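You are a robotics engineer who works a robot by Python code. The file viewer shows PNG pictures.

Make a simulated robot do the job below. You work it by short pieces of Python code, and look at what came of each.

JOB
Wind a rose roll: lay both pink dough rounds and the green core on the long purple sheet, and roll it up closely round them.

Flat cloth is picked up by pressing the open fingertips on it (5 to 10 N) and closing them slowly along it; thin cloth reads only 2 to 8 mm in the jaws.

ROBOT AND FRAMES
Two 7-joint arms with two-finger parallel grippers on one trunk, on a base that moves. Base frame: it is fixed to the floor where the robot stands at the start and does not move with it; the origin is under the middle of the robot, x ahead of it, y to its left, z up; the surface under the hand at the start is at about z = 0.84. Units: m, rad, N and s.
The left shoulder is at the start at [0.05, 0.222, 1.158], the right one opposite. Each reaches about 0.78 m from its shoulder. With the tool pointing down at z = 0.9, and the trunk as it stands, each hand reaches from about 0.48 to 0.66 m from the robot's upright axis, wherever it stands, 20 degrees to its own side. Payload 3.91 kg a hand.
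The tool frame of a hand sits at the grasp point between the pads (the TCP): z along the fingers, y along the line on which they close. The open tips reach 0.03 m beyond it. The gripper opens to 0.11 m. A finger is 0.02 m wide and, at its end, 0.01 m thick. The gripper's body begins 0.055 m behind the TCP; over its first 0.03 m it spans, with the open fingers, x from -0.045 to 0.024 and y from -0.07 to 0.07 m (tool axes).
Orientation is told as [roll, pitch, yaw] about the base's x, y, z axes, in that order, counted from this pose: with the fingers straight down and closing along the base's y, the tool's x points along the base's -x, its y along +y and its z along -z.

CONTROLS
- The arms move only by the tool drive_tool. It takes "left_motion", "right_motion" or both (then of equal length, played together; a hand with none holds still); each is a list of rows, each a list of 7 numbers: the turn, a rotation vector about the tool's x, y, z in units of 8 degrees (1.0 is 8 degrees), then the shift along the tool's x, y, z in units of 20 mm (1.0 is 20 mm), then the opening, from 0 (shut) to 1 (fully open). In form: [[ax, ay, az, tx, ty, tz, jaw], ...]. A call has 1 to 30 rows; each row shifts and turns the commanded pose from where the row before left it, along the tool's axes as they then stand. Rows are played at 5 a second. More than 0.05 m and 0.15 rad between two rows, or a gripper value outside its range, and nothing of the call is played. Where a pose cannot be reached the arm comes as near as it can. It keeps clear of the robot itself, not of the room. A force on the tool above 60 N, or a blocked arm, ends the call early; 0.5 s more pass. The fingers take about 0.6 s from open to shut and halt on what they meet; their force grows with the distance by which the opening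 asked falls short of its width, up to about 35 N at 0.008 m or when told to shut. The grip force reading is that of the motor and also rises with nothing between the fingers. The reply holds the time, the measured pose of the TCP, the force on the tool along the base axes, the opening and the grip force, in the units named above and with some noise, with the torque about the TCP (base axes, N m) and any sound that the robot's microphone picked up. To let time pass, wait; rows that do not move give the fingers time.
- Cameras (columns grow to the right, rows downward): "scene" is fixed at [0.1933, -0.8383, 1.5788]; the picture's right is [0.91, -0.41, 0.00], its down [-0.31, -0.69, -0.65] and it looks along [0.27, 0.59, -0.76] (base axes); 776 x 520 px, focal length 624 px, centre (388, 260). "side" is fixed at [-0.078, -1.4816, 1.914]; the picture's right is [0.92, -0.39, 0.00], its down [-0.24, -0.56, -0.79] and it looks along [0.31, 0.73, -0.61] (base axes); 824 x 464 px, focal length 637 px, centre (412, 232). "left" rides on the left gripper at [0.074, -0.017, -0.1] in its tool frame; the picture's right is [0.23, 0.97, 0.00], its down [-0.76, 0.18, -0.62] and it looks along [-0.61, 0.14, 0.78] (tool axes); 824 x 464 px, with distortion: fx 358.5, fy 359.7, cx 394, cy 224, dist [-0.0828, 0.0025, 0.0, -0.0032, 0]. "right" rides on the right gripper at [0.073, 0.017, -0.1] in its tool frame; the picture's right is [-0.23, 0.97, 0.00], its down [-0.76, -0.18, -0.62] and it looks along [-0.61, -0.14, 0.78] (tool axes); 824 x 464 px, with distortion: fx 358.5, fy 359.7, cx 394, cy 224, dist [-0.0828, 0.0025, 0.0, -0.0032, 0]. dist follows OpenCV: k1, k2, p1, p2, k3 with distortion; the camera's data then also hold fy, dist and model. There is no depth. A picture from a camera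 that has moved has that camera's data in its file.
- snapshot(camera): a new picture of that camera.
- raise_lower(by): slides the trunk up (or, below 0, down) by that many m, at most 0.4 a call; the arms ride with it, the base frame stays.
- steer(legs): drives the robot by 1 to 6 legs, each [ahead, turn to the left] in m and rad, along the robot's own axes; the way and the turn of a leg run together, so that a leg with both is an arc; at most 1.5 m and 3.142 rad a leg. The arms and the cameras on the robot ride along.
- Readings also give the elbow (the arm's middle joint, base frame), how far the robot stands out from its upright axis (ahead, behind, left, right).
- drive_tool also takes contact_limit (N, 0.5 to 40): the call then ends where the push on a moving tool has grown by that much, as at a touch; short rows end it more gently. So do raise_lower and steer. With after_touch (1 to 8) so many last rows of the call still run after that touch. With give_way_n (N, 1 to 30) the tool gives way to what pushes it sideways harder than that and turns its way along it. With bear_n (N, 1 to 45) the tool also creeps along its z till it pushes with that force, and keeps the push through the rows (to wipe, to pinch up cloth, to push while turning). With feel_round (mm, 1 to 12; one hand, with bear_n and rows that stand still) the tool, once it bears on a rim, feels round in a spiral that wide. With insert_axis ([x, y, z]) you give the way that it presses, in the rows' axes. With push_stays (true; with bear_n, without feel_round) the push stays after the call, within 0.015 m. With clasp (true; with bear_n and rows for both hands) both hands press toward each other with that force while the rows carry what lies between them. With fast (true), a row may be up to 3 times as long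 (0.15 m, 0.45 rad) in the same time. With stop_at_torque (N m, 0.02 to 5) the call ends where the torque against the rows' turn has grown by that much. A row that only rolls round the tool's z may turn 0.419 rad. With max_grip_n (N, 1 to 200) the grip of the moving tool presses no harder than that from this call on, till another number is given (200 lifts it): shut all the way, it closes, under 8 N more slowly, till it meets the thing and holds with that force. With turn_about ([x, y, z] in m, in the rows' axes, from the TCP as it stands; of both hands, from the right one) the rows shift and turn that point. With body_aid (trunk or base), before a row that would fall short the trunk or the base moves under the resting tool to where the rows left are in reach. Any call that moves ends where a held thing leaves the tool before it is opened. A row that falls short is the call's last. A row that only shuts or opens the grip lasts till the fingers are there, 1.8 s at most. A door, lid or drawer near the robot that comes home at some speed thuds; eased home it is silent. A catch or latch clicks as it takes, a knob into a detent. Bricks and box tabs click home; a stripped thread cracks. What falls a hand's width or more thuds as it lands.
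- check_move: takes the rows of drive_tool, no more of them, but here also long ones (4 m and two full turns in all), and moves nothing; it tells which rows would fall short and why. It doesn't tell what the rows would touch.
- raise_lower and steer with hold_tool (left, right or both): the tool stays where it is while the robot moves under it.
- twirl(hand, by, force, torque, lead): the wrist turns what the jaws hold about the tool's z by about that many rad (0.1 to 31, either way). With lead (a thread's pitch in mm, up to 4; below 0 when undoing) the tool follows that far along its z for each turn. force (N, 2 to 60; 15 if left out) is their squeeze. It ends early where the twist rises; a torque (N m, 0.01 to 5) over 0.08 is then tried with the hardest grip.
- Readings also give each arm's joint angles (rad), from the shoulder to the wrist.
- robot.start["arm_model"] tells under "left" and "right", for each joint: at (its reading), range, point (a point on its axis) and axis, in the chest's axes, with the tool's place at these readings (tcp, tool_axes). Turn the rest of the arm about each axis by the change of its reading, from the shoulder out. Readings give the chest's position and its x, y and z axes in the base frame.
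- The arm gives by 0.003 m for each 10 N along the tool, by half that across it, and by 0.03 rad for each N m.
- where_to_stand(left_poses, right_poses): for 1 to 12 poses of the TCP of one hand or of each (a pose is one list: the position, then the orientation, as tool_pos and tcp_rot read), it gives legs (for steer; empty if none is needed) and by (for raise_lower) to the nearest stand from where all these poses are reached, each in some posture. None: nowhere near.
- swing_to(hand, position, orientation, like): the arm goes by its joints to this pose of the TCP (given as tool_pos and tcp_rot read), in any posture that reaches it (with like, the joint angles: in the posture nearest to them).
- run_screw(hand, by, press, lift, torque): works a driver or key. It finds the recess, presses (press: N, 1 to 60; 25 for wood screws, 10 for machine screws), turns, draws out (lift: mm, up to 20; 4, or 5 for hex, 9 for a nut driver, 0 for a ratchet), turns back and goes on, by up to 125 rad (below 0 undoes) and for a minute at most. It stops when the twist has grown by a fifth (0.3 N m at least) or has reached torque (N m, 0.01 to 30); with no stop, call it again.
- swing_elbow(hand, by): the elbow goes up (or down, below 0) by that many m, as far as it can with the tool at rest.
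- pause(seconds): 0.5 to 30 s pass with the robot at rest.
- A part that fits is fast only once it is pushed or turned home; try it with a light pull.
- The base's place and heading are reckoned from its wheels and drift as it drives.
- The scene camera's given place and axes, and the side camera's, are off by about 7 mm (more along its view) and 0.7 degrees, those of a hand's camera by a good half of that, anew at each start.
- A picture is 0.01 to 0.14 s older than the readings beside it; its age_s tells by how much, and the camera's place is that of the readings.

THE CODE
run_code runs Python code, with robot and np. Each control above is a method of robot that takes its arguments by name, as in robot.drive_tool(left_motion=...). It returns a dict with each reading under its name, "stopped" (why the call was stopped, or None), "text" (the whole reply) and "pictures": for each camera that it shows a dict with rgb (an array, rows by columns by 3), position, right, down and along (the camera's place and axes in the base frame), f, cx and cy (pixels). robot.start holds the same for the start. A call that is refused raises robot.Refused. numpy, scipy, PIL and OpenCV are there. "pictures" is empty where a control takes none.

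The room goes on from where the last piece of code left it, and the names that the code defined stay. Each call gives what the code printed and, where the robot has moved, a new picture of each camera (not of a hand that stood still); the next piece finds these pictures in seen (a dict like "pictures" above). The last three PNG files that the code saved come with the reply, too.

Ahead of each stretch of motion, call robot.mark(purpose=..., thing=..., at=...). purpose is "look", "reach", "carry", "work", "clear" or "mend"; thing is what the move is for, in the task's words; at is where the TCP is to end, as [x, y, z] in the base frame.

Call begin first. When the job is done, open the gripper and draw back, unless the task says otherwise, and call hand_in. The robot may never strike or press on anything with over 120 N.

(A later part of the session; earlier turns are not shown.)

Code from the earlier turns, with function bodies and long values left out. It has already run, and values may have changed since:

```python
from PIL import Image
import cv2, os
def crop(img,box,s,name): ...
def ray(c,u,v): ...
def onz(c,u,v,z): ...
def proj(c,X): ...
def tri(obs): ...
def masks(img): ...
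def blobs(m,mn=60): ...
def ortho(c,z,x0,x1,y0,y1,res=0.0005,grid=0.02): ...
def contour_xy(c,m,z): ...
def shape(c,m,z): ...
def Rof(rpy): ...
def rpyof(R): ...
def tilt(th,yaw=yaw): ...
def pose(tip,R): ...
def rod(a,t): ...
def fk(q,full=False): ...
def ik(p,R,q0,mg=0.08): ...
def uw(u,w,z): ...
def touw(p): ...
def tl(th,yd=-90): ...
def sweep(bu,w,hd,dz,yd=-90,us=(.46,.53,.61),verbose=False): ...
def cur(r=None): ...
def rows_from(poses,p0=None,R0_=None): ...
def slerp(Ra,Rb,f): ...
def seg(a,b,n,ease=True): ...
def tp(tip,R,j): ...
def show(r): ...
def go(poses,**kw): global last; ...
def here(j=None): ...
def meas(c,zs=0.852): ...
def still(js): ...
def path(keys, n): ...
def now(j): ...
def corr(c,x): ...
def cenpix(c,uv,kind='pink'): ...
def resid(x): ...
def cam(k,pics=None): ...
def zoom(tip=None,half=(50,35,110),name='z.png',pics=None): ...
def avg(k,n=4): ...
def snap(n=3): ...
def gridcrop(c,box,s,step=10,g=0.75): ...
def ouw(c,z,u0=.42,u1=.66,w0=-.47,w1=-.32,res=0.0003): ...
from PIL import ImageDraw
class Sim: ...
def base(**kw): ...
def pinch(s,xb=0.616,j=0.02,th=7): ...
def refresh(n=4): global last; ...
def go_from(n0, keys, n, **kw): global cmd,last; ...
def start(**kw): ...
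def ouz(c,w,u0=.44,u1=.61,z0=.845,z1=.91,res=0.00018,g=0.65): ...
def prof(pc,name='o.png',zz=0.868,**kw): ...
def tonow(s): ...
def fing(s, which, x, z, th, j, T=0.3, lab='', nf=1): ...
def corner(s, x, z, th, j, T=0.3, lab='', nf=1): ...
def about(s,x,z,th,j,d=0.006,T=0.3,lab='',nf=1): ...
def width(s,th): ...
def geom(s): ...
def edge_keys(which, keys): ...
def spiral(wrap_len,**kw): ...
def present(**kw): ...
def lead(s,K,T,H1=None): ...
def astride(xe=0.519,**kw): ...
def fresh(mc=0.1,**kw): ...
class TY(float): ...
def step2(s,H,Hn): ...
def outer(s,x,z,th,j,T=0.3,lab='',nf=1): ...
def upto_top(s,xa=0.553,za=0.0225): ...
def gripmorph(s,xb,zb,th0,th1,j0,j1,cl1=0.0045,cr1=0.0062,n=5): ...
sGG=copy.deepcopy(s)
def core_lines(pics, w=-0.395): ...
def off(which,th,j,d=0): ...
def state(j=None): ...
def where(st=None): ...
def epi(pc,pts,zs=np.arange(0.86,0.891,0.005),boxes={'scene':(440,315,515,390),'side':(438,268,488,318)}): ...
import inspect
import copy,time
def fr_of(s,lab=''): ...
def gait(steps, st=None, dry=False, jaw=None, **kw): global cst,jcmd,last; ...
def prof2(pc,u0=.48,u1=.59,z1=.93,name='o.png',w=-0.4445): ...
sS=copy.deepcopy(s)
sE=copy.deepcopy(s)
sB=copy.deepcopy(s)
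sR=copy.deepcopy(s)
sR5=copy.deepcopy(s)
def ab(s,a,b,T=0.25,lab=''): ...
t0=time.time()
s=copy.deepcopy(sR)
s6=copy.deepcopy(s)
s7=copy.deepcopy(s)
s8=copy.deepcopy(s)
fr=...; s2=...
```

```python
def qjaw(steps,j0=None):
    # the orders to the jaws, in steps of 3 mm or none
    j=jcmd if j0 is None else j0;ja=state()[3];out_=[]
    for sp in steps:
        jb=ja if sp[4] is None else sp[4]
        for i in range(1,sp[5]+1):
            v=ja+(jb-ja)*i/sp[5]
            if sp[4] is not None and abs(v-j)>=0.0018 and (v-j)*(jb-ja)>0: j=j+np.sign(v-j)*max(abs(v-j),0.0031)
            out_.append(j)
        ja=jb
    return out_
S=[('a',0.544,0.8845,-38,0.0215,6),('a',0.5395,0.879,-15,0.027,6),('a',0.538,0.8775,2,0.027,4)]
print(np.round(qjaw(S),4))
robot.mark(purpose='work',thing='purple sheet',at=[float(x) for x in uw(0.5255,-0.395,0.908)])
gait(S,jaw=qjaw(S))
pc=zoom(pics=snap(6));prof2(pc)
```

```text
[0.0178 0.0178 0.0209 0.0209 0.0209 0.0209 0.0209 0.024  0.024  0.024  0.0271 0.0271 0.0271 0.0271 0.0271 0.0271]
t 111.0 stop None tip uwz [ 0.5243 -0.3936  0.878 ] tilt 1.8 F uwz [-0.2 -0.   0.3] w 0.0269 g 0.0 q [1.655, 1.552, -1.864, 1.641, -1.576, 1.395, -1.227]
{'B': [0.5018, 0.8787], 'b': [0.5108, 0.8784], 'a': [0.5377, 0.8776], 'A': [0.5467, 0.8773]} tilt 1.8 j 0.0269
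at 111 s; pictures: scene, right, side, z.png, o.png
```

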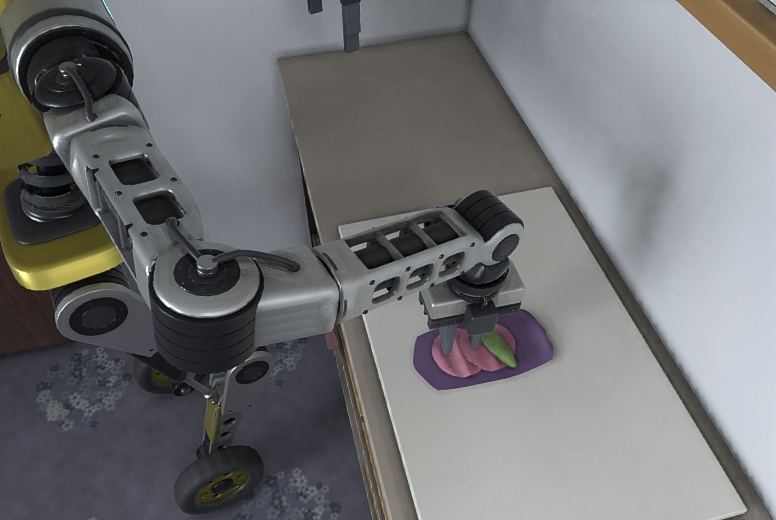

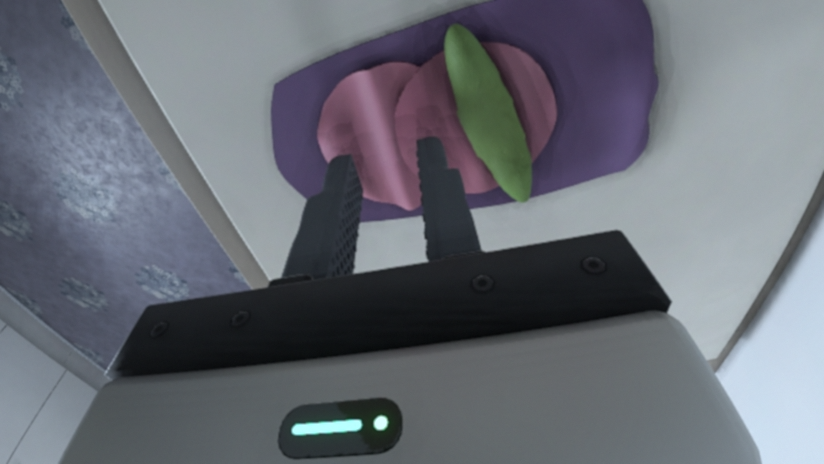

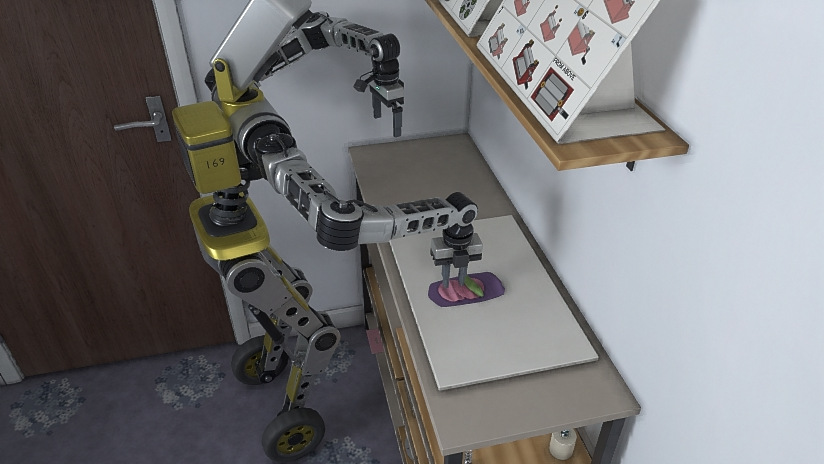

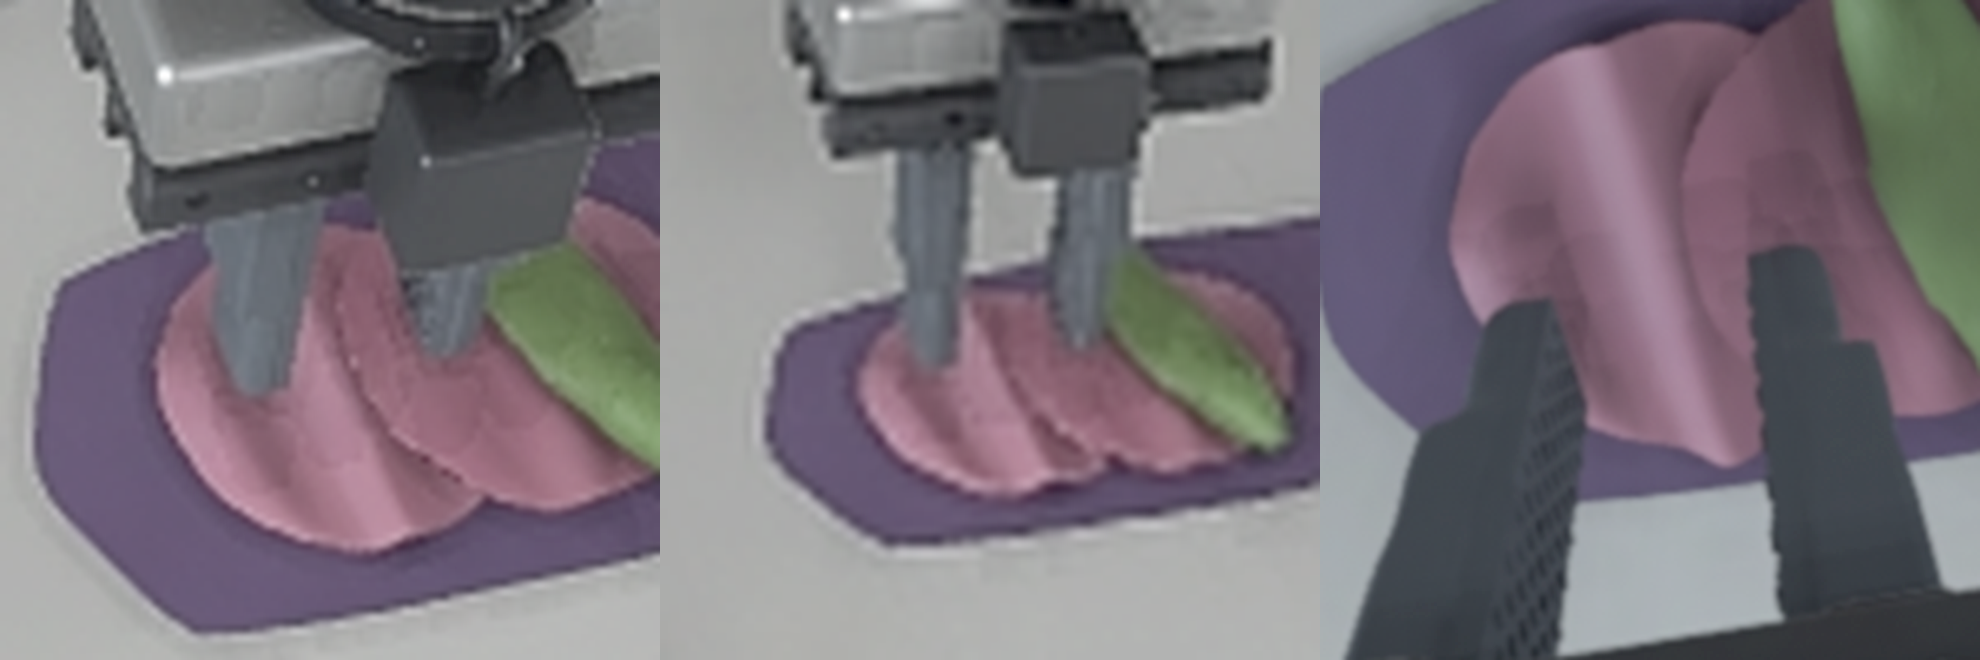

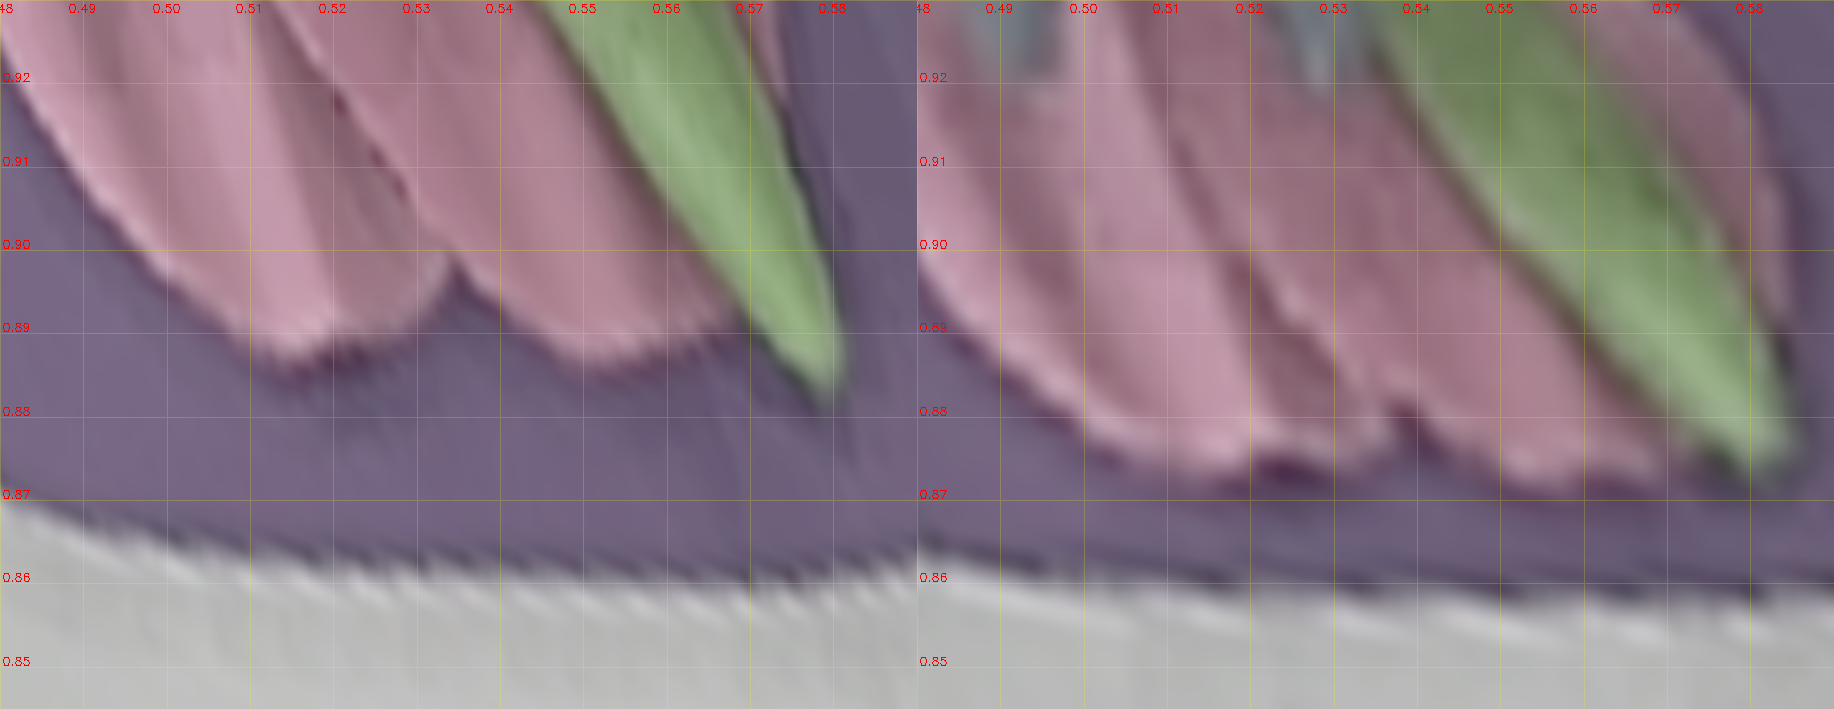

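```python
pc=snap(8)
a=ouw(cam('right',pc),0.858,u0=.44,u1=.68,w0=-.47,w1=-.32,res=0.00022)
b=ouw(cam('scene',pc),0.858,u0=.44,u1=.68,w0=-.47,w1=-.32,res=0.00022)
Image.fromarray(np.vstack([a,b])).save('o.png')
Image.fromarray(ouw(cam('scene',pc),0.853,u0=.3,u1=.85,w0=-.85,w1=.1,res=0.001)).save('b.png')
am=robot.start['arm_model']
for h in ('left','right'):
    print(h);
    for k,v in am[h].items(): print('  ',k,v)
```

```text
left
   at [1.94587, 0.0007, -1.53955, 1.36589, -1.20759, 1.67447, -1.75091]
   range [[-1.15192, 2.96706], [-0.40143, 2.56563], [-2.56563, 2.56563], [0.03491, 2.51327], [-2.86234, 2.86234], [-2.00713, 2.00713], [-3.00197, 3.00197]]
   point [[0.05, 0.1578, 0.0], [0.05, 0.2222, 0.0], [0.1331, 0.2223, 0.0327], [0.3267, 0.2025, 0.1096], [0.3614, 0.1164, 0.1262], [0.3965, -0.0752, 0.1464], [0.3964, -0.0752, 0.0914]]
   axis [[0.0, -1.0, 0.0], [-0.3663, 0.0, 0.9305], [-0.9305, -0.0008, -0.3663], [0.3662, -0.0312, -0.93], [-0.1789, 0.9784, -0.1032], [0.9837, 0.1798, -0.0007], [0.0007, -0.0001, 1.0]]
   slides [False, False, False, False, False, False, False]
   tcp [0.3963, -0.0752, -0.0436]
   tool_axes [[-1.0, -0.0006, 0.0007], [-0.0006, 1.0, 0.0001], [-0.0007, 0.0001, -1.0]]
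right
   at [0.77981, 1.56486, -0.33423, 2.00556, -1.37637, 1.97432, -2.66355]
   range [[-1.15192, 2.96706], [-0.40143, 2.56563], [-2.56563, 2.56563], [0.03491, 2.51327], [-2.86234, 2.86234], [-2.00713, 2.00713], [-3.00197, 3.00197]]
   point [[0.05, -0.1578, 0.0], [0.05, -0.2222, 0.0], [0.0504, -0.3115, -0.0004], [0.0693, -0.5198, 0.0074], [0.1522, -0.4989, 0.0471], [0.3122, -0.4161, 0.124], [0.3122, -0.4161, 0.069]]
   axis [[0.0, -1.0, 0.0], [-0.7111, 0.0, -0.7031], [0.0041, -1.0, -0.0042], [-0.431, -0.0055, 0.9023], [0.8167, 0.4229, 0.3927], [-0.4598, 0.888, 0.0], [0.0001, 0.0, -1.0]]
   slides [False, False, False, False, False, False, False]
   tcp [0.3122, -0.4161, -0.066]
   tool_axes [[-1.0, 0.0002, -0.0001], [0.0002, 1.0, 0.0], [0.0001, 0.0, -1.0]]
at 111 s; pictures: o.png, b.png
```

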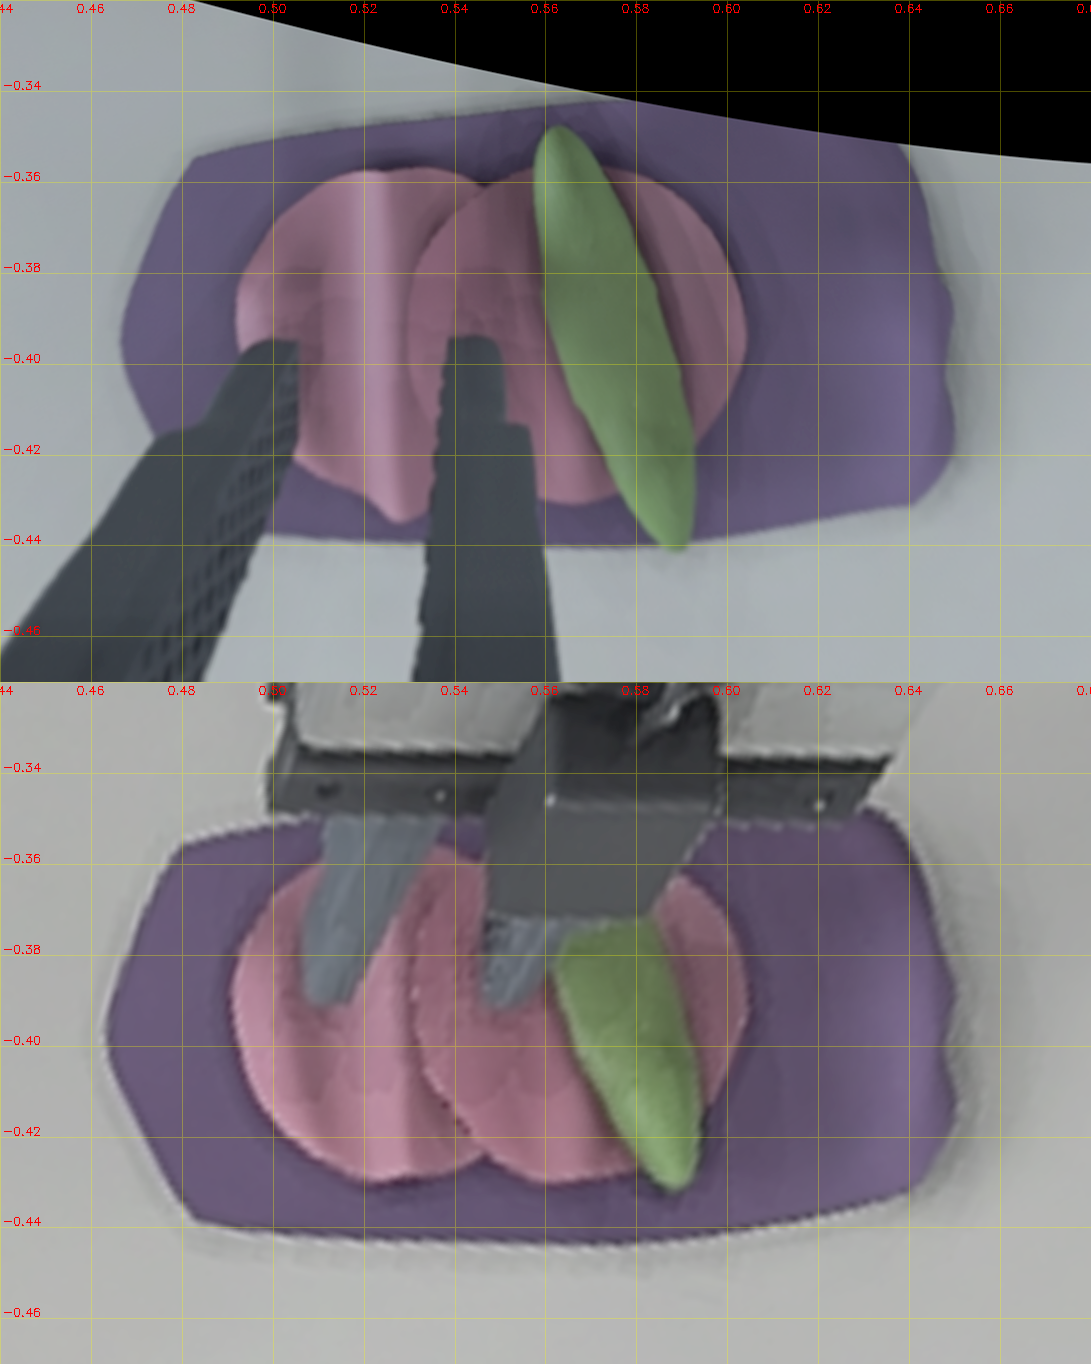

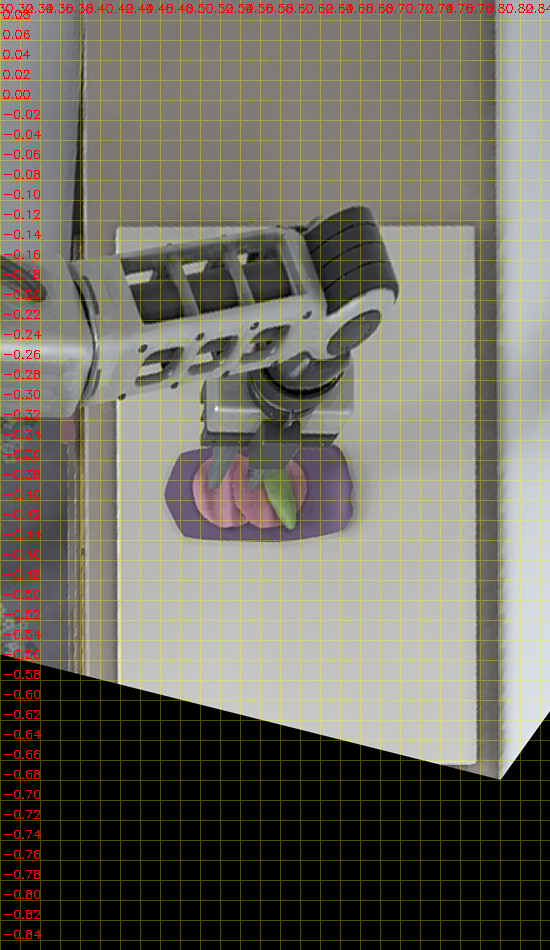

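```python
import linecache
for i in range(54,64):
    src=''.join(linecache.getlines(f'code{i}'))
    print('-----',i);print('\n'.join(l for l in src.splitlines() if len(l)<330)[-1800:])
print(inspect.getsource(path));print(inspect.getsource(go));print(os.cpu_count())
```

```text
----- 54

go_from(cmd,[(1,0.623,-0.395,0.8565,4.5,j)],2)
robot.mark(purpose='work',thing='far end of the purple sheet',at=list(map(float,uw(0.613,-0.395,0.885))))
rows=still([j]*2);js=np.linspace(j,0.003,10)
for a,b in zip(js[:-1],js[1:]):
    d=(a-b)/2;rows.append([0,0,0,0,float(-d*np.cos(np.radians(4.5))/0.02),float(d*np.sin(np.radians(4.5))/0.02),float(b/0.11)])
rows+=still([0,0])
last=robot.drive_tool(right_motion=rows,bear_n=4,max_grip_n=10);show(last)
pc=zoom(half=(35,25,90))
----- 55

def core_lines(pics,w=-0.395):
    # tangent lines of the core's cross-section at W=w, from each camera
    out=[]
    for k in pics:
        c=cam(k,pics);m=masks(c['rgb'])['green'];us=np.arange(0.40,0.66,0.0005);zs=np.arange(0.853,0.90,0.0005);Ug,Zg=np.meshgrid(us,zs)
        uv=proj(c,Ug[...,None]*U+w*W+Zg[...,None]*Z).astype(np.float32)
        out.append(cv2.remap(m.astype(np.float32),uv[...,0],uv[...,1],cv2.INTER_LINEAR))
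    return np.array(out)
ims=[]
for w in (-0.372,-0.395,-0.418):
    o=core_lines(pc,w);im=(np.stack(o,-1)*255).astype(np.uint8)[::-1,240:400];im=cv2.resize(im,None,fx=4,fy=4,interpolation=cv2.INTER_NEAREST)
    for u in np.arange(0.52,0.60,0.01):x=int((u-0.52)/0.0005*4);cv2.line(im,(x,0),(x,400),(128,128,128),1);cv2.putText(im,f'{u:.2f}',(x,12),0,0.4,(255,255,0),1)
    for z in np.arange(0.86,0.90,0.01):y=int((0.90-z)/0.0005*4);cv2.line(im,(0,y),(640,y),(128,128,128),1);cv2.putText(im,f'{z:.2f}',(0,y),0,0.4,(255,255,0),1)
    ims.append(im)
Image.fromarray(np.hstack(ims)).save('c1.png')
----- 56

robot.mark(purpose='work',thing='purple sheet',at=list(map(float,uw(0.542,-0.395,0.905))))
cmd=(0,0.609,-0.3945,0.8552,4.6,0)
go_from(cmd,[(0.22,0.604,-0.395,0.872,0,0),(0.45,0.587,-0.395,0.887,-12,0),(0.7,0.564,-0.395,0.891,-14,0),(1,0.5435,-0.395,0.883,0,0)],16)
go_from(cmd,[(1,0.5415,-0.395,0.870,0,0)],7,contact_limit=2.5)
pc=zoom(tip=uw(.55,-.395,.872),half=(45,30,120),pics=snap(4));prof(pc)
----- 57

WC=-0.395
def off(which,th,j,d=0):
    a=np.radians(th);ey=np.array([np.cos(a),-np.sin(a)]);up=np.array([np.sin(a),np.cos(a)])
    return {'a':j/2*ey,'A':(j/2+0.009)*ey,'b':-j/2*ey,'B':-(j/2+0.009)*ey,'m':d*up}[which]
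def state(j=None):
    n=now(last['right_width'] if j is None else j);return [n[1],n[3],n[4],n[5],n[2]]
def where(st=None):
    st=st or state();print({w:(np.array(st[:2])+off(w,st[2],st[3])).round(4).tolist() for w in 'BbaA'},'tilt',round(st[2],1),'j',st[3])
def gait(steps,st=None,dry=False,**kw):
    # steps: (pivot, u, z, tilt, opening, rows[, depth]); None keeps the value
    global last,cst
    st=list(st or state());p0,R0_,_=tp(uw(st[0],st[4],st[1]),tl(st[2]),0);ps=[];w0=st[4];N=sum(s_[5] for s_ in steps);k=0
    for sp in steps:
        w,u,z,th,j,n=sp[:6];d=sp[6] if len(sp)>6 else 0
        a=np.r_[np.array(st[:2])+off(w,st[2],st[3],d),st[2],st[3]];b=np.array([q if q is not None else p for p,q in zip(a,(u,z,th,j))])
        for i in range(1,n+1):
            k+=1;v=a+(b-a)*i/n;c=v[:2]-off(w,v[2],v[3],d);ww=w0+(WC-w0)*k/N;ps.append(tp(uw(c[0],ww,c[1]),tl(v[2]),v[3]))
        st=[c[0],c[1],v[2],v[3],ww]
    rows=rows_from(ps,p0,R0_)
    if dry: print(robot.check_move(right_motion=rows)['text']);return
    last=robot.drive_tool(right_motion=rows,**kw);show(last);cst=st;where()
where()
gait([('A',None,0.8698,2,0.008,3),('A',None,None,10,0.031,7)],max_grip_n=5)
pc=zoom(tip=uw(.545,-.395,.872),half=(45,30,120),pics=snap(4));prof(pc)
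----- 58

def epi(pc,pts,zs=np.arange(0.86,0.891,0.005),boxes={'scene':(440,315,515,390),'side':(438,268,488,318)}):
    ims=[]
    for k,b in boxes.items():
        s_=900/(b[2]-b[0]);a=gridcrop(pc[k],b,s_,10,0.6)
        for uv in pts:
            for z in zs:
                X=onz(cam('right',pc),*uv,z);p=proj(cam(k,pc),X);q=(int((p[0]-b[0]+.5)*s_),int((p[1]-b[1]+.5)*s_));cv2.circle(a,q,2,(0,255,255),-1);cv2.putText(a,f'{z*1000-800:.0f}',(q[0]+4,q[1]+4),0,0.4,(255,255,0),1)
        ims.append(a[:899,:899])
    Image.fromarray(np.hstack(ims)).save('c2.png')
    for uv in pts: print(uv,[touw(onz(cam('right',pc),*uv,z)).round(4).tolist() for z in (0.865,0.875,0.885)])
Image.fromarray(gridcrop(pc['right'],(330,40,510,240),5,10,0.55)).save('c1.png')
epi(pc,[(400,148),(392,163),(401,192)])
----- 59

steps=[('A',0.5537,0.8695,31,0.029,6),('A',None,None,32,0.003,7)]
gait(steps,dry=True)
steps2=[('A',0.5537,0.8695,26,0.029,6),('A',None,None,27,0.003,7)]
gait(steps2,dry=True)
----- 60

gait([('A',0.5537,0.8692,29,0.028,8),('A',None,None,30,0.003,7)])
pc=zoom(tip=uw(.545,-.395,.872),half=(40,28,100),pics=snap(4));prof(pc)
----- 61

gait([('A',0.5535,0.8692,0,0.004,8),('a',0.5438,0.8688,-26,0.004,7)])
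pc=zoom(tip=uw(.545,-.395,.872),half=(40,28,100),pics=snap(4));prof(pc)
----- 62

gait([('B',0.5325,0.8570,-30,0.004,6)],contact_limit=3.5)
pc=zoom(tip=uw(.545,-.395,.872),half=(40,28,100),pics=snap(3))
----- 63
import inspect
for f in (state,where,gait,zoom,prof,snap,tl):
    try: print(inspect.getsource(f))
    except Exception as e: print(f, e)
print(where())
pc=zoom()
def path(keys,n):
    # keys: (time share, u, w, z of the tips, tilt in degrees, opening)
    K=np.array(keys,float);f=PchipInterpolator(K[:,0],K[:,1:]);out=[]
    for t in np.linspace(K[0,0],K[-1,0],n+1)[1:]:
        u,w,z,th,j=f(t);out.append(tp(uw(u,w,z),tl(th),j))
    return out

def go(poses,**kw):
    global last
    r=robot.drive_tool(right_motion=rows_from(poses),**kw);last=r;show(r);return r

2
at 111 s; pictures: none, as the robot has not moved
```

```python
class BS:
    dt=2e-4
    def __init__(s,B=20,seed=0,core=0.575,sh=0.0,**ov):
        g=np.random.default_rng(seed);s.B=B
        def rr(n,a,b): v=a+(b-a)*(g.permutation(B)+.5)/B;return np.full(B,ov[n],float) if n in ov else v
        s.P=P={n:rr(n,a,b) for n,a,b in (('c',.017,.023),('t',.0022,.003),('mu',.4,1.),('muf',.6,1.3),('mub',.4,.9),('r0',.0072,.009),('mc',.04,.08),('Y',.05,.14),('e0',.15,.4),('dx',-.0012,.0012),('dz',-.0012,.0015),('thy',.9,1.6))}
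        spec=[(0.464+sh,0.651+sh,24),(0.492+sh,0.565+sh,9),(0.531+sh,0.604+sh,9)];X=[];seg=[];hin=[];wt=[];L=[];s.idx=[];lay=[]
        for k,(a,b,n) in enumerate(spec):
            o=len(X);h=(b-a)/n;s.idx.append(np.arange(o,o+n+1))
            for i in range(n+1):
                u=a+i*h;X.append(u);d=min(u-a,b-u)
                w=min(1,0.35+d/0.017*0.5,0.85+(d-0.017)*4) if k==0 else max(0.3,2*np.sqrt(max(d*(0.073-d),0))/0.098)
                wt.append((w,h*(0.5 if i in(0,n) else 1),h));lay.append(k+.5)
                if i<n: seg.append((o+i,o+i+1));L.append(h)
                if 0<i<n: hin.append((len(seg)-2,len(seg)-1,o+i))
        wt=np.array(wt);s.N=N=len(X);s.seg=np.array(seg);s.M=M=len(seg);s.hin=np.array(hin);s.L=np.array(L);s.m=0.007;s.wg=wt[:,0]*wt[:,1]*9.81
        s.kb=9.81*P['c'][:,None]**3*(wt[:,0]/wt[:,2])[s.hin[:,2]][None];s.th0=np.zeros_like(s.kb);s.th0[:,20:23]=0.12
        s.x=np.array(X)[None]+1j*np.array(lay)[None]*P['t'][:,None];s.v=np.zeros_like(s.x)
        rows=[]
        for a,b in seg:
            for f in (0,1/3,2/3): r=np.zeros(N);r[a]=1-f;r[b]=f;rows.append(r)
        for ix in s.idx: r=np.zeros(N);r[ix[-1]]=1;rows.append(r)
        s.Dm=np.array(rows).astype(complex);s.DmT=s.Dm.T.copy();E=np.zeros((M,N));E[np.arange(M),s.seg[:,0]]=-1;E[np.arange(M),s.seg[:,1]]=1;s.E=E.astype(complex);s.ET=s.E.T.copy()
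        Hm=np.zeros((len(hin),M));Hm[np.arange(len(hin)),s.hin[:,0]]=-1;Hm[np.arange(len(hin)),s.hin[:,1]]=1;s.Hm=Hm
        ii=np.arange(N)[:,None];st=np.concatenate([[k]*len(ix) for k,ix in enumerate(s.idx)])
        s.ok=~((st[:,None]==st[s.seg[:,0]][None])&(ii>=s.seg[:,0][None]-1)&(ii<=s.seg[:,1][None]+1))
        s.sp=np.zeros(B*N*M);s.sd=np.zeros((3,B*len(rows)));s.sb=np.zeros((B,N));s.NP=len(rows)
        s.c=core+1j*(3*P['t']+P['r0']*np.exp(-P['e0']));s.cv=np.zeros(B,complex);s.cw=np.zeros(B);s.e=P['e0']+0j;s.ep=s.e.copy();s.eb=s.e.copy()*0.5
        s.hand=np.array([0.6,0.08,0,0.02]);s.ja=np.full(B,0.02);s.Fmax=10.;s.frames=[];s.k=0;s.F=np.zeros((2,B),complex);s.pl=None;s.cp=None;s.slide=0.
    def con(s,pen,n,vr,st,mu,k):
        q=vr*n.conj();fn=np.maximum(k*(pen-3e-4*q.real),0)*(pen>0);lim=mu*fn
        st=np.clip(st+q.imag*s.dt*k,-lim,lim)
        return n*(fn-1j*np.clip(st+k*2e-4*q.imag,-lim,lim)),st
    def lists(s,pts,fc,ey):
        B,N,M=s.B,s.N,s.M;x=s.x
        if s.pl is not None:
            s.sp[:]=0;s.sp[s.pl[0]]=s.pst;s.sd[:]=0
            for q in range(3): s.sd[q][s.cp[q]]=s.cst[q]
        a=x[:,s.seg[:,0]];d=x[:,s.seg[:,1]]-a;r=x[:,:,None]-a[:,None];f=np.clip((r/d[:,None]).real,0,1);ds=np.abs(r-f*d[:,None])
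        b,i,m=np.nonzero((ds<s.P['t'][:,None,None]+0.0015)&s.ok[None]);fl=(b*N+i)*M+m
        s.pl=(fl,b*N+i,b*N+s.seg[m,0],b*N+s.seg[m,1],s.P['t'][b],s.P['mu'][b]);s.pst=s.sp[fl];s.pix=np.concatenate(s.pl[1:4])
        s.cp=[]
        for q in range(2):
            l=(pts-fc[q][:,None])*ey.conjugate();s.cp.append(np.flatnonzero((np.abs(l.real)<0.0085)&(l.imag>-0.004)&(l.imag<0.08)))
        s.cp.append(np.flatnonzero(np.abs(pts-s.c[:,None])<(s.P['r0']*np.exp(np.abs(s.e))+0.0035)[:,None]))
        s.cb=[c//s.NP for c in s.cp];s.cst=[s.sd[q][s.cp[q]] for q in range(3)]
    def step(s,H,Hn,jc):
        dt=s.dt;P=s.P;x,v=s.x,s.v;B=s.B
        bc=lambda i,f,n:np.bincount(i,f.real,n)+1j*np.bincount(i,f.imag,n)
        d=x@s.ET;dv=v@s.ET;l=np.abs(d);u=d/l;q=dv*u.conj();om=q.imag/l
        th=np.angle(u[:,s.hin[:,1]]*u[:,s.hin[:,0]].conj());s.th0=np.clip(s.th0,th-P['thy'][:,None],th+P['thy'][:,None])
        Mo=s.kb*(th-s.th0+0.004*(om@s.Hm.T))
        F=-(u*(4e4*(l-s.L)+4*q.real+1j*(Mo@s.Hm)/l))@s.E-1j*s.wg-3*s.m*v
        ey=np.exp(-1j*np.radians(H[2]));o=H[0]+1j*H[1]+P['dx']+1j*P['dz'];fc=[o+sg*(s.ja/2+0.0045)*ey for sg in(1,-1)]
        pts=x@s.DmT
        if s.k%25==0: s.lists(pts,fc,ey)
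        s.k+=1;pf=pts.ravel();pv=(v@s.DmT).ravel();xf=x.ravel();vf=v.ravel()
        _,i,a,b,t,mu=s.pl;xa=xf[a];dd=xf[b]-xa;r=xf[i]-xa;f=np.clip((r/dd).real,0,1);r=r-f*dd;ds=np.abs(r)+1e-9
        ff,s.pst=s.con(t-ds,r/ds,vf[i]-vf[a]*(1-f)-vf[b]*f,s.pst,mu,6000.)
        F+=bc(s.pix,np.concatenate([ff,-ff*(1-f),-ff*f]),B*s.N).reshape(B,-1)
        ff,s.sb=s.con(P['t'][:,None]/2-x.imag,np.complex128(1j),v,s.sb,P['mub'][:,None],15000.);F+=ff
        Fp=np.zeros(B*s.NP,complex);vo=((Hn[0]-H[0])+1j*(Hn[1]-H[1]))/dt;wh=-np.radians(Hn[2]-H[2])/dt
        Fs=((s.F[0]-s.F[1])*ey.conjugate()).real/2;jd=np.clip((Fs-np.clip(14700*(s.ja-jc),-60,s.Fmax))/170,-.18,.18)
        for q,sg in ((0,1),(1,-1)):
            ix=s.cp[q];b=s.cb[q]
            if len(ix)==0: s.F[q]=0;continue
            lo=(pf[ix]-fc[q][b])*ey.conjugate();qa=np.abs(lo.real)-0.0033;qb=0.0012-lo.imag;pa=np.maximum(qa,0);pb=np.maximum(qb,0);oo=np.hypot(pa,pb)+1e-12;ins=oo<1e-9
            n=(np.where(ins,qa>qb,pa/oo)*np.sign(lo.real)-1j*np.where(ins,qa<=qb,pb/oo))*ey
            ff,s.cst[q]=s.con(P['t'][b]/2+0.0012-oo-np.minimum(np.maximum(qa,qb),0),n,pv[ix]-vo-1j*wh*(pf[ix]-o[b])-sg*jd[b]/2*ey,s.cst[q],P['muf'][b],5000.)
            Fp[ix]+=ff;s.F[q]=-bc(b,ff,B)
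        ix=s.cp[2];b=s.cb[2];ea=np.abs(s.e)+1e-9;ch=(np.cosh(ea)/P['r0'])[b];sh=(np.sinh(ea)/ea*s.e/P['r0'])[b]
        r=pf[ix]-s.c[b];y=ch*r-sh*r.conj();gq=ch*y-sh*y.conj();rho=np.abs(y);ga=np.abs(gq)
        ff,s.cst[2]=s.con(P['t'][b]/2-(rho-1)*rho/ga,gq/ga,pv[ix]-s.cv[b]-1j*s.cw[b]*r,s.cst[2],P['mu'][b],4000.);Fp[ix]+=ff
        Fc=-bc(b,ff,B)-9.81j*P['mc']-3*P['mc']*s.cv;Tq=-np.bincount(b,(r.conj()*ff).imag,B);Dp=-bc(b,ff*r,B)*0.88
        s.cv+=dt*Fc/P['mc'];s.cw+=dt*(Tq/(P['mc']*0.008**2)-5*s.cw);s.c+=dt*s.cv;ro=np.exp(2j*s.cw*dt)
        sg_=2.0*(s.e-s.ep);s.e=(s.e+dt*(Dp-sg_)/0.04)*ro;z=sg_-0.4*(s.ep-s.eb);za=np.abs(z)+1e-12;s.ep=(s.ep+z/za*np.maximum(za-P['Y'],0)*dt/0.1)*ro;s.eb*=ro
        F+=Fp.reshape(B,-1)@s.Dm;s.v=v+dt*F/s.m;s.x=x+dt*s.v;s.ja=np.maximum(s.ja+dt*jd,0)
    def mv(s,w,u,z,th,j,T=0.25,lab='',d=0,jaw=None,nf=1):
        # like gait: z in the base frame
        H0=s.hand;a=np.r_[H0[:2]+off(w,H0[2],H0[3],d),H0[2],H0[3]];b=np.array([q if q is not None else p for p,q in zip(a,(u,None if z is None else z-0.853,th,j))]);n=int(T/s.dt);H=H0
        for i in range(1,n+1):
            f=i/n;f=0.5*f+0.5*f*f*(3-2*f);v=a+(b-a)*f;Hn=np.r_[v[:2]-off(w,v[2],v[3],d),v[2],v[3]];s.step(H,Hn,v[3] if jaw is None else jaw);H=Hn
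            if nf and i%(n//nf)==0: s.frames.append((s.x.copy(),s.c.copy(),s.e.copy(),H.copy(),s.ja.copy(),s.wind(),np.abs(s.F)*0.3,lab))
        s.hand=H
        if lab: print(f'{lab:7s}',' '.join(f'{w:3.0f}' for w in s.wind()))
    def wind(s):
        a=np.unwrap(np.angle((s.x[:,s.idx[0]]-s.c[:,None])*1j),axis=1);k=np.round(np.median(a[:,:2],1)/(2*np.pi));a=a-2*np.pi*k[:,None];return np.degrees(a.max(1)-np.maximum(a[:,0],0))
    def cp_(s):
        fr=s.frames;s.frames=[];q=copy.deepcopy(s);s.frames=fr;return q
    def draw(s,ins=(0,1,2,3),name='sim.png',fr=None,span=0.10,Wd=230):
        fr=fr or s.frames;k=Wd/span;Hd=int(0.06*k);im=Image.new('RGB',(Wd*len(fr),Hd*len(ins)),'white');P=s.P
        for r,b in enumerate(ins):
          for n,(x,c,e,H,ja,wd,F,lab) in enumerate(fr):
            t=Image.new('RGB',(Wd,Hd),'white');d=ImageDraw.Draw(t);x0=H[0]-span*0.45;Q=lambda p:((p.real-x0)*k,Hd-12-p.imag*k)
            d.line([Q(0j),Q(1+0j)],fill='black')
            for g in np.arange(.4,.7,.02): d.text((Q(g+0j)[0]-10,Hd-11),f'{g:.2f}',fill='black')
            ey=np.exp(-1j*np.radians(H[2]));o=H[0]+1j*H[1]+P['dx'][b]+1j*P['dz'][b]
            for sg in(1,-1): d.polygon([Q(o+ey*(sg*(ja[b]/2+p)+1j*q)) for p,q in((0,0),(.009,0),(.009,.08),(0,.08))],fill='gray')
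            y=np.exp(1j*np.arange(24)*np.pi/12);ea=abs(e[b])+1e-9;d.polygon([Q(p) for p in c[b]+P['r0'][b]*(np.cosh(ea)*y+np.sinh(ea)/ea*e[b]*y.conj())],fill='green')
            for ix,col in zip(s.idx,('purple','pink','hotpink')): d.line([Q(p) for p in x[b,ix]],fill=col,width=int(P['t'][b]*k*0.8),joint='curve')
            d.text((3,3),f'#{b} {lab} w{wd[b]:.0f} F{F[0,b]:.1f}/{F[1,b]:.1f}',fill='red');d.rectangle([0,0,Wd-1,Hd-1],outline='black');im.paste(t,(Wd*n,Hd*r))
        im.save(name)
def pinned(B=20,seed=0,sh=0.0,**ov):
    # the state with the flap pinned by the front finger, as in the last try (sh=-0.019) or shifted
    s=BS(B,seed,core=0.574+sh,sh=sh,**ov);o=sh+0.019;P=s.P
    for b in range(B):
        t=P['t'][b]
        for k,ix in enumerate(s.idx):
            if k==1: continue
            dd=(0 if k==0 else t*1.05);z0=t/2+(0 if k==0 else 2*t);zt=0.0265-dd;R=(zt-z0)/2;uc=0.5715+o-dd-R
            pl=[(0.40,z0),(uc,z0)]+[(uc+R*np.sin(a),z0+R-R*np.cos(a)) for a in np.linspace(0,np.pi,12)[1:]]+[(0.551+o,zt-.001),(0.545+o,0.019-dd),(0.541+o,3.5*t+.0005),(0.532+o,3.5*t),(0.50+o,3.5*t+.01)]
            pl=np.array(pl)@[1,1j];cs=np.r_[0,np.cumsum(np.abs(np.diff(pl)))];q=s.x[b,ix].real-0.40;s.x[b,ix]=np.interp(q,cs,pl.real)+1j*np.interp(q,cs,pl.imag)
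    s.c=s.c.real+0.001+1j*(3*P['t']+P['r0']*np.exp(-P['e0']));s.hand=np.array([0.5645+o,0.013,3.8,0.0455]);s.ja[:]=0.0455
    s.mv('b',0.5418+o,0.8628,3.8,0.0455,T=0.1,nf=0);s.mv('b',None,None,None,None,T=0.1,lab='pin');return s
t0=time.time()
s=pinned(sh=-0.019)
s.mv('b',0.5418,0.862,11,0.0255,lab='snug');s.mv('b',0.5423,0.8618,14,0.0178,lab='grip')
s.mv('m',0.548,0.892,-2,None,d=0.008,jaw=0.0178,T=0.3,nf=0);s.mv('m',0.5465,0.895,-60,None,d=0.008,jaw=0.0178,T=0.35,lab='turn')
s.mv('B',0.535,0.8646,-60,None,jaw=0.0178,lab='set');bS=s.cp_()
s.mv('a',0.544,0.8855,-38,0.021,lab='e1');s.mv('a',0.5395,0.880,-15,0.027,lab='e2');s.mv('a',0.538,0.8776,2,0.027,lab='e3',T=0.4)
s.draw(ins=range(8));print(time.time()-t0)
```

```text
pin     284 277 278 276 280 278 279 278 284 143 276 280 277 280 166 276 275 282 284 278
snug    284 281 279 276 278 277 280 276 287 159 279 281 276 283 149 277 279 282 285 278
grip    296 279 283 279 282 280 283 280 297 156 280 286 280 293 142 277 282 281 284 283
turn    384 370 404 393 410 395 359 391 385  83 396 408 404 381  86 342 372 410 409 364
set     394 373 395 389 400 390 363 384 393  83 391 399 396 390  84 315 374 402 397 366
e1      368 316 371 363 373 365 299 359 368  83 367 375 370 364  84 275 298 378 373 289
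e2      341 274 343 273 339 339 280 329 341  83 339 346 323 286  84 273 268 346 342 277
e3      323 249 326 238 246 320 265 237 323  83 321 329 239 251  84 264 252 328 323 257
24.551135301589966
at 111 s; pictures: sim.png
```

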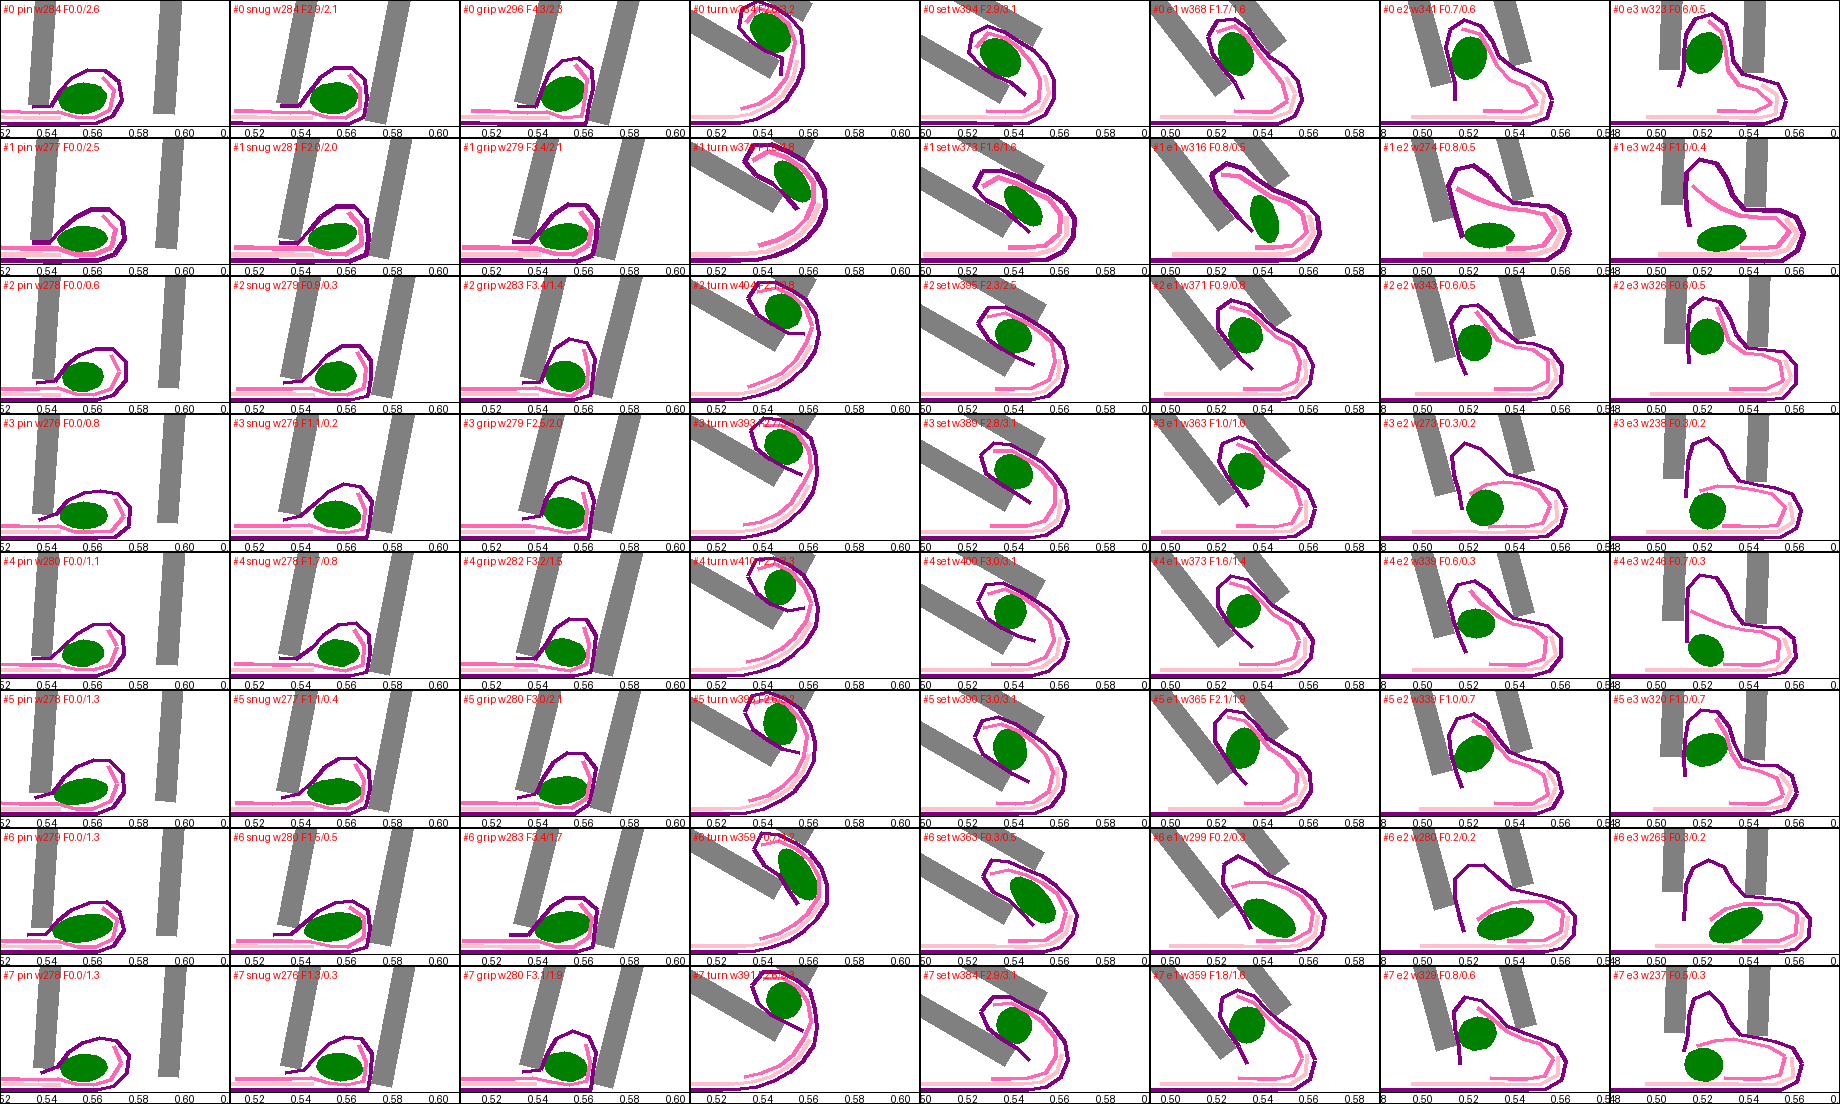

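```python
def pinch(B=20,seed=0,core=0.592,ub=0.627,**ov):
    s=BS(B,seed,core=core,**ov);P=s.P;dz=P['dz'].copy();dx=P['dx'].copy();P['dz']=P['t']-0.0026;P['dx']=dx*0
    s.th0[:,20:23]=[0.2,-0.1,-0.35];s.hand=np.array([ub+0.014,0.008,4.5,0.028]);s.ja[:]=0.028
    s.mv('b',ub,0.8550,4,0.028,T=0.12,nf=0);s.Fmax=30;s.mv('b',ub,0.8550,8,0.005,T=0.35,lab='pinch')
    s.mv('m',ub-0.002,0.868,5,0.005,T=0.15,jaw=0,nf=0);s.slide=1
    for f in np.linspace(0,1,6)[1:]:
        P['dz']=(P['t']-0.0026)*(1-f)+dz*f;P['dx']=dx*f;s.mv('m',ub-0.002-0.012*f,0.868+0.014*f,5,0.005,T=0.03,jaw=0,nf=0)
    s.mv('m',None,None,None,None,T=0.02,jaw=0,lab='lift');return s
t0=time.time()
s=pinch(e0=0.12);bP=s.cp_()
s.mv('m',0.597,0.886,5,0.005,jaw=0,lab='carry');s.mv('a',0.588,0.880,20,0.005,jaw=0,lab='carry');s.mv('a',0.587,0.874,25,0.005,jaw=0,lab='press')
s.Fmax=10;s.mv('a',None,None,28,0.028,lab='open');s.mv('a',None,None,28,0.010,lab='close')
s.draw(ins=range(8));print(time.time()-t0)
```

```text
pinch    87  88  89  88  89  88  87  88  87  88  87  87  88  88  89  88  88  87  87  87
lift    144 140 141 143 141 144 142 141 142 143 143 140 143 141 143 143 140 133 137 142
carry   165 161 165 167 162 165 166 163 163 163 165 162 165 161 163 163 161 161 165 162
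carry   191 184 186 191 173 187 187 184 188 187 189 185 191 186 175 176 176 184 187 175
press   199 195 201 205 175 198 194 197 196 194 193 189 203 195 177 178 182 186 193 177
open    203 215 236 205 207 218 200 206 203 225 233 223 235 205 209 214 201 254 248 228
close   204 220 226 200 214 223 199 201 200 234 235 240 226 206 221 225 202 242 244 220
22.7123703956604
at 111 s; pictures: sim.png
```

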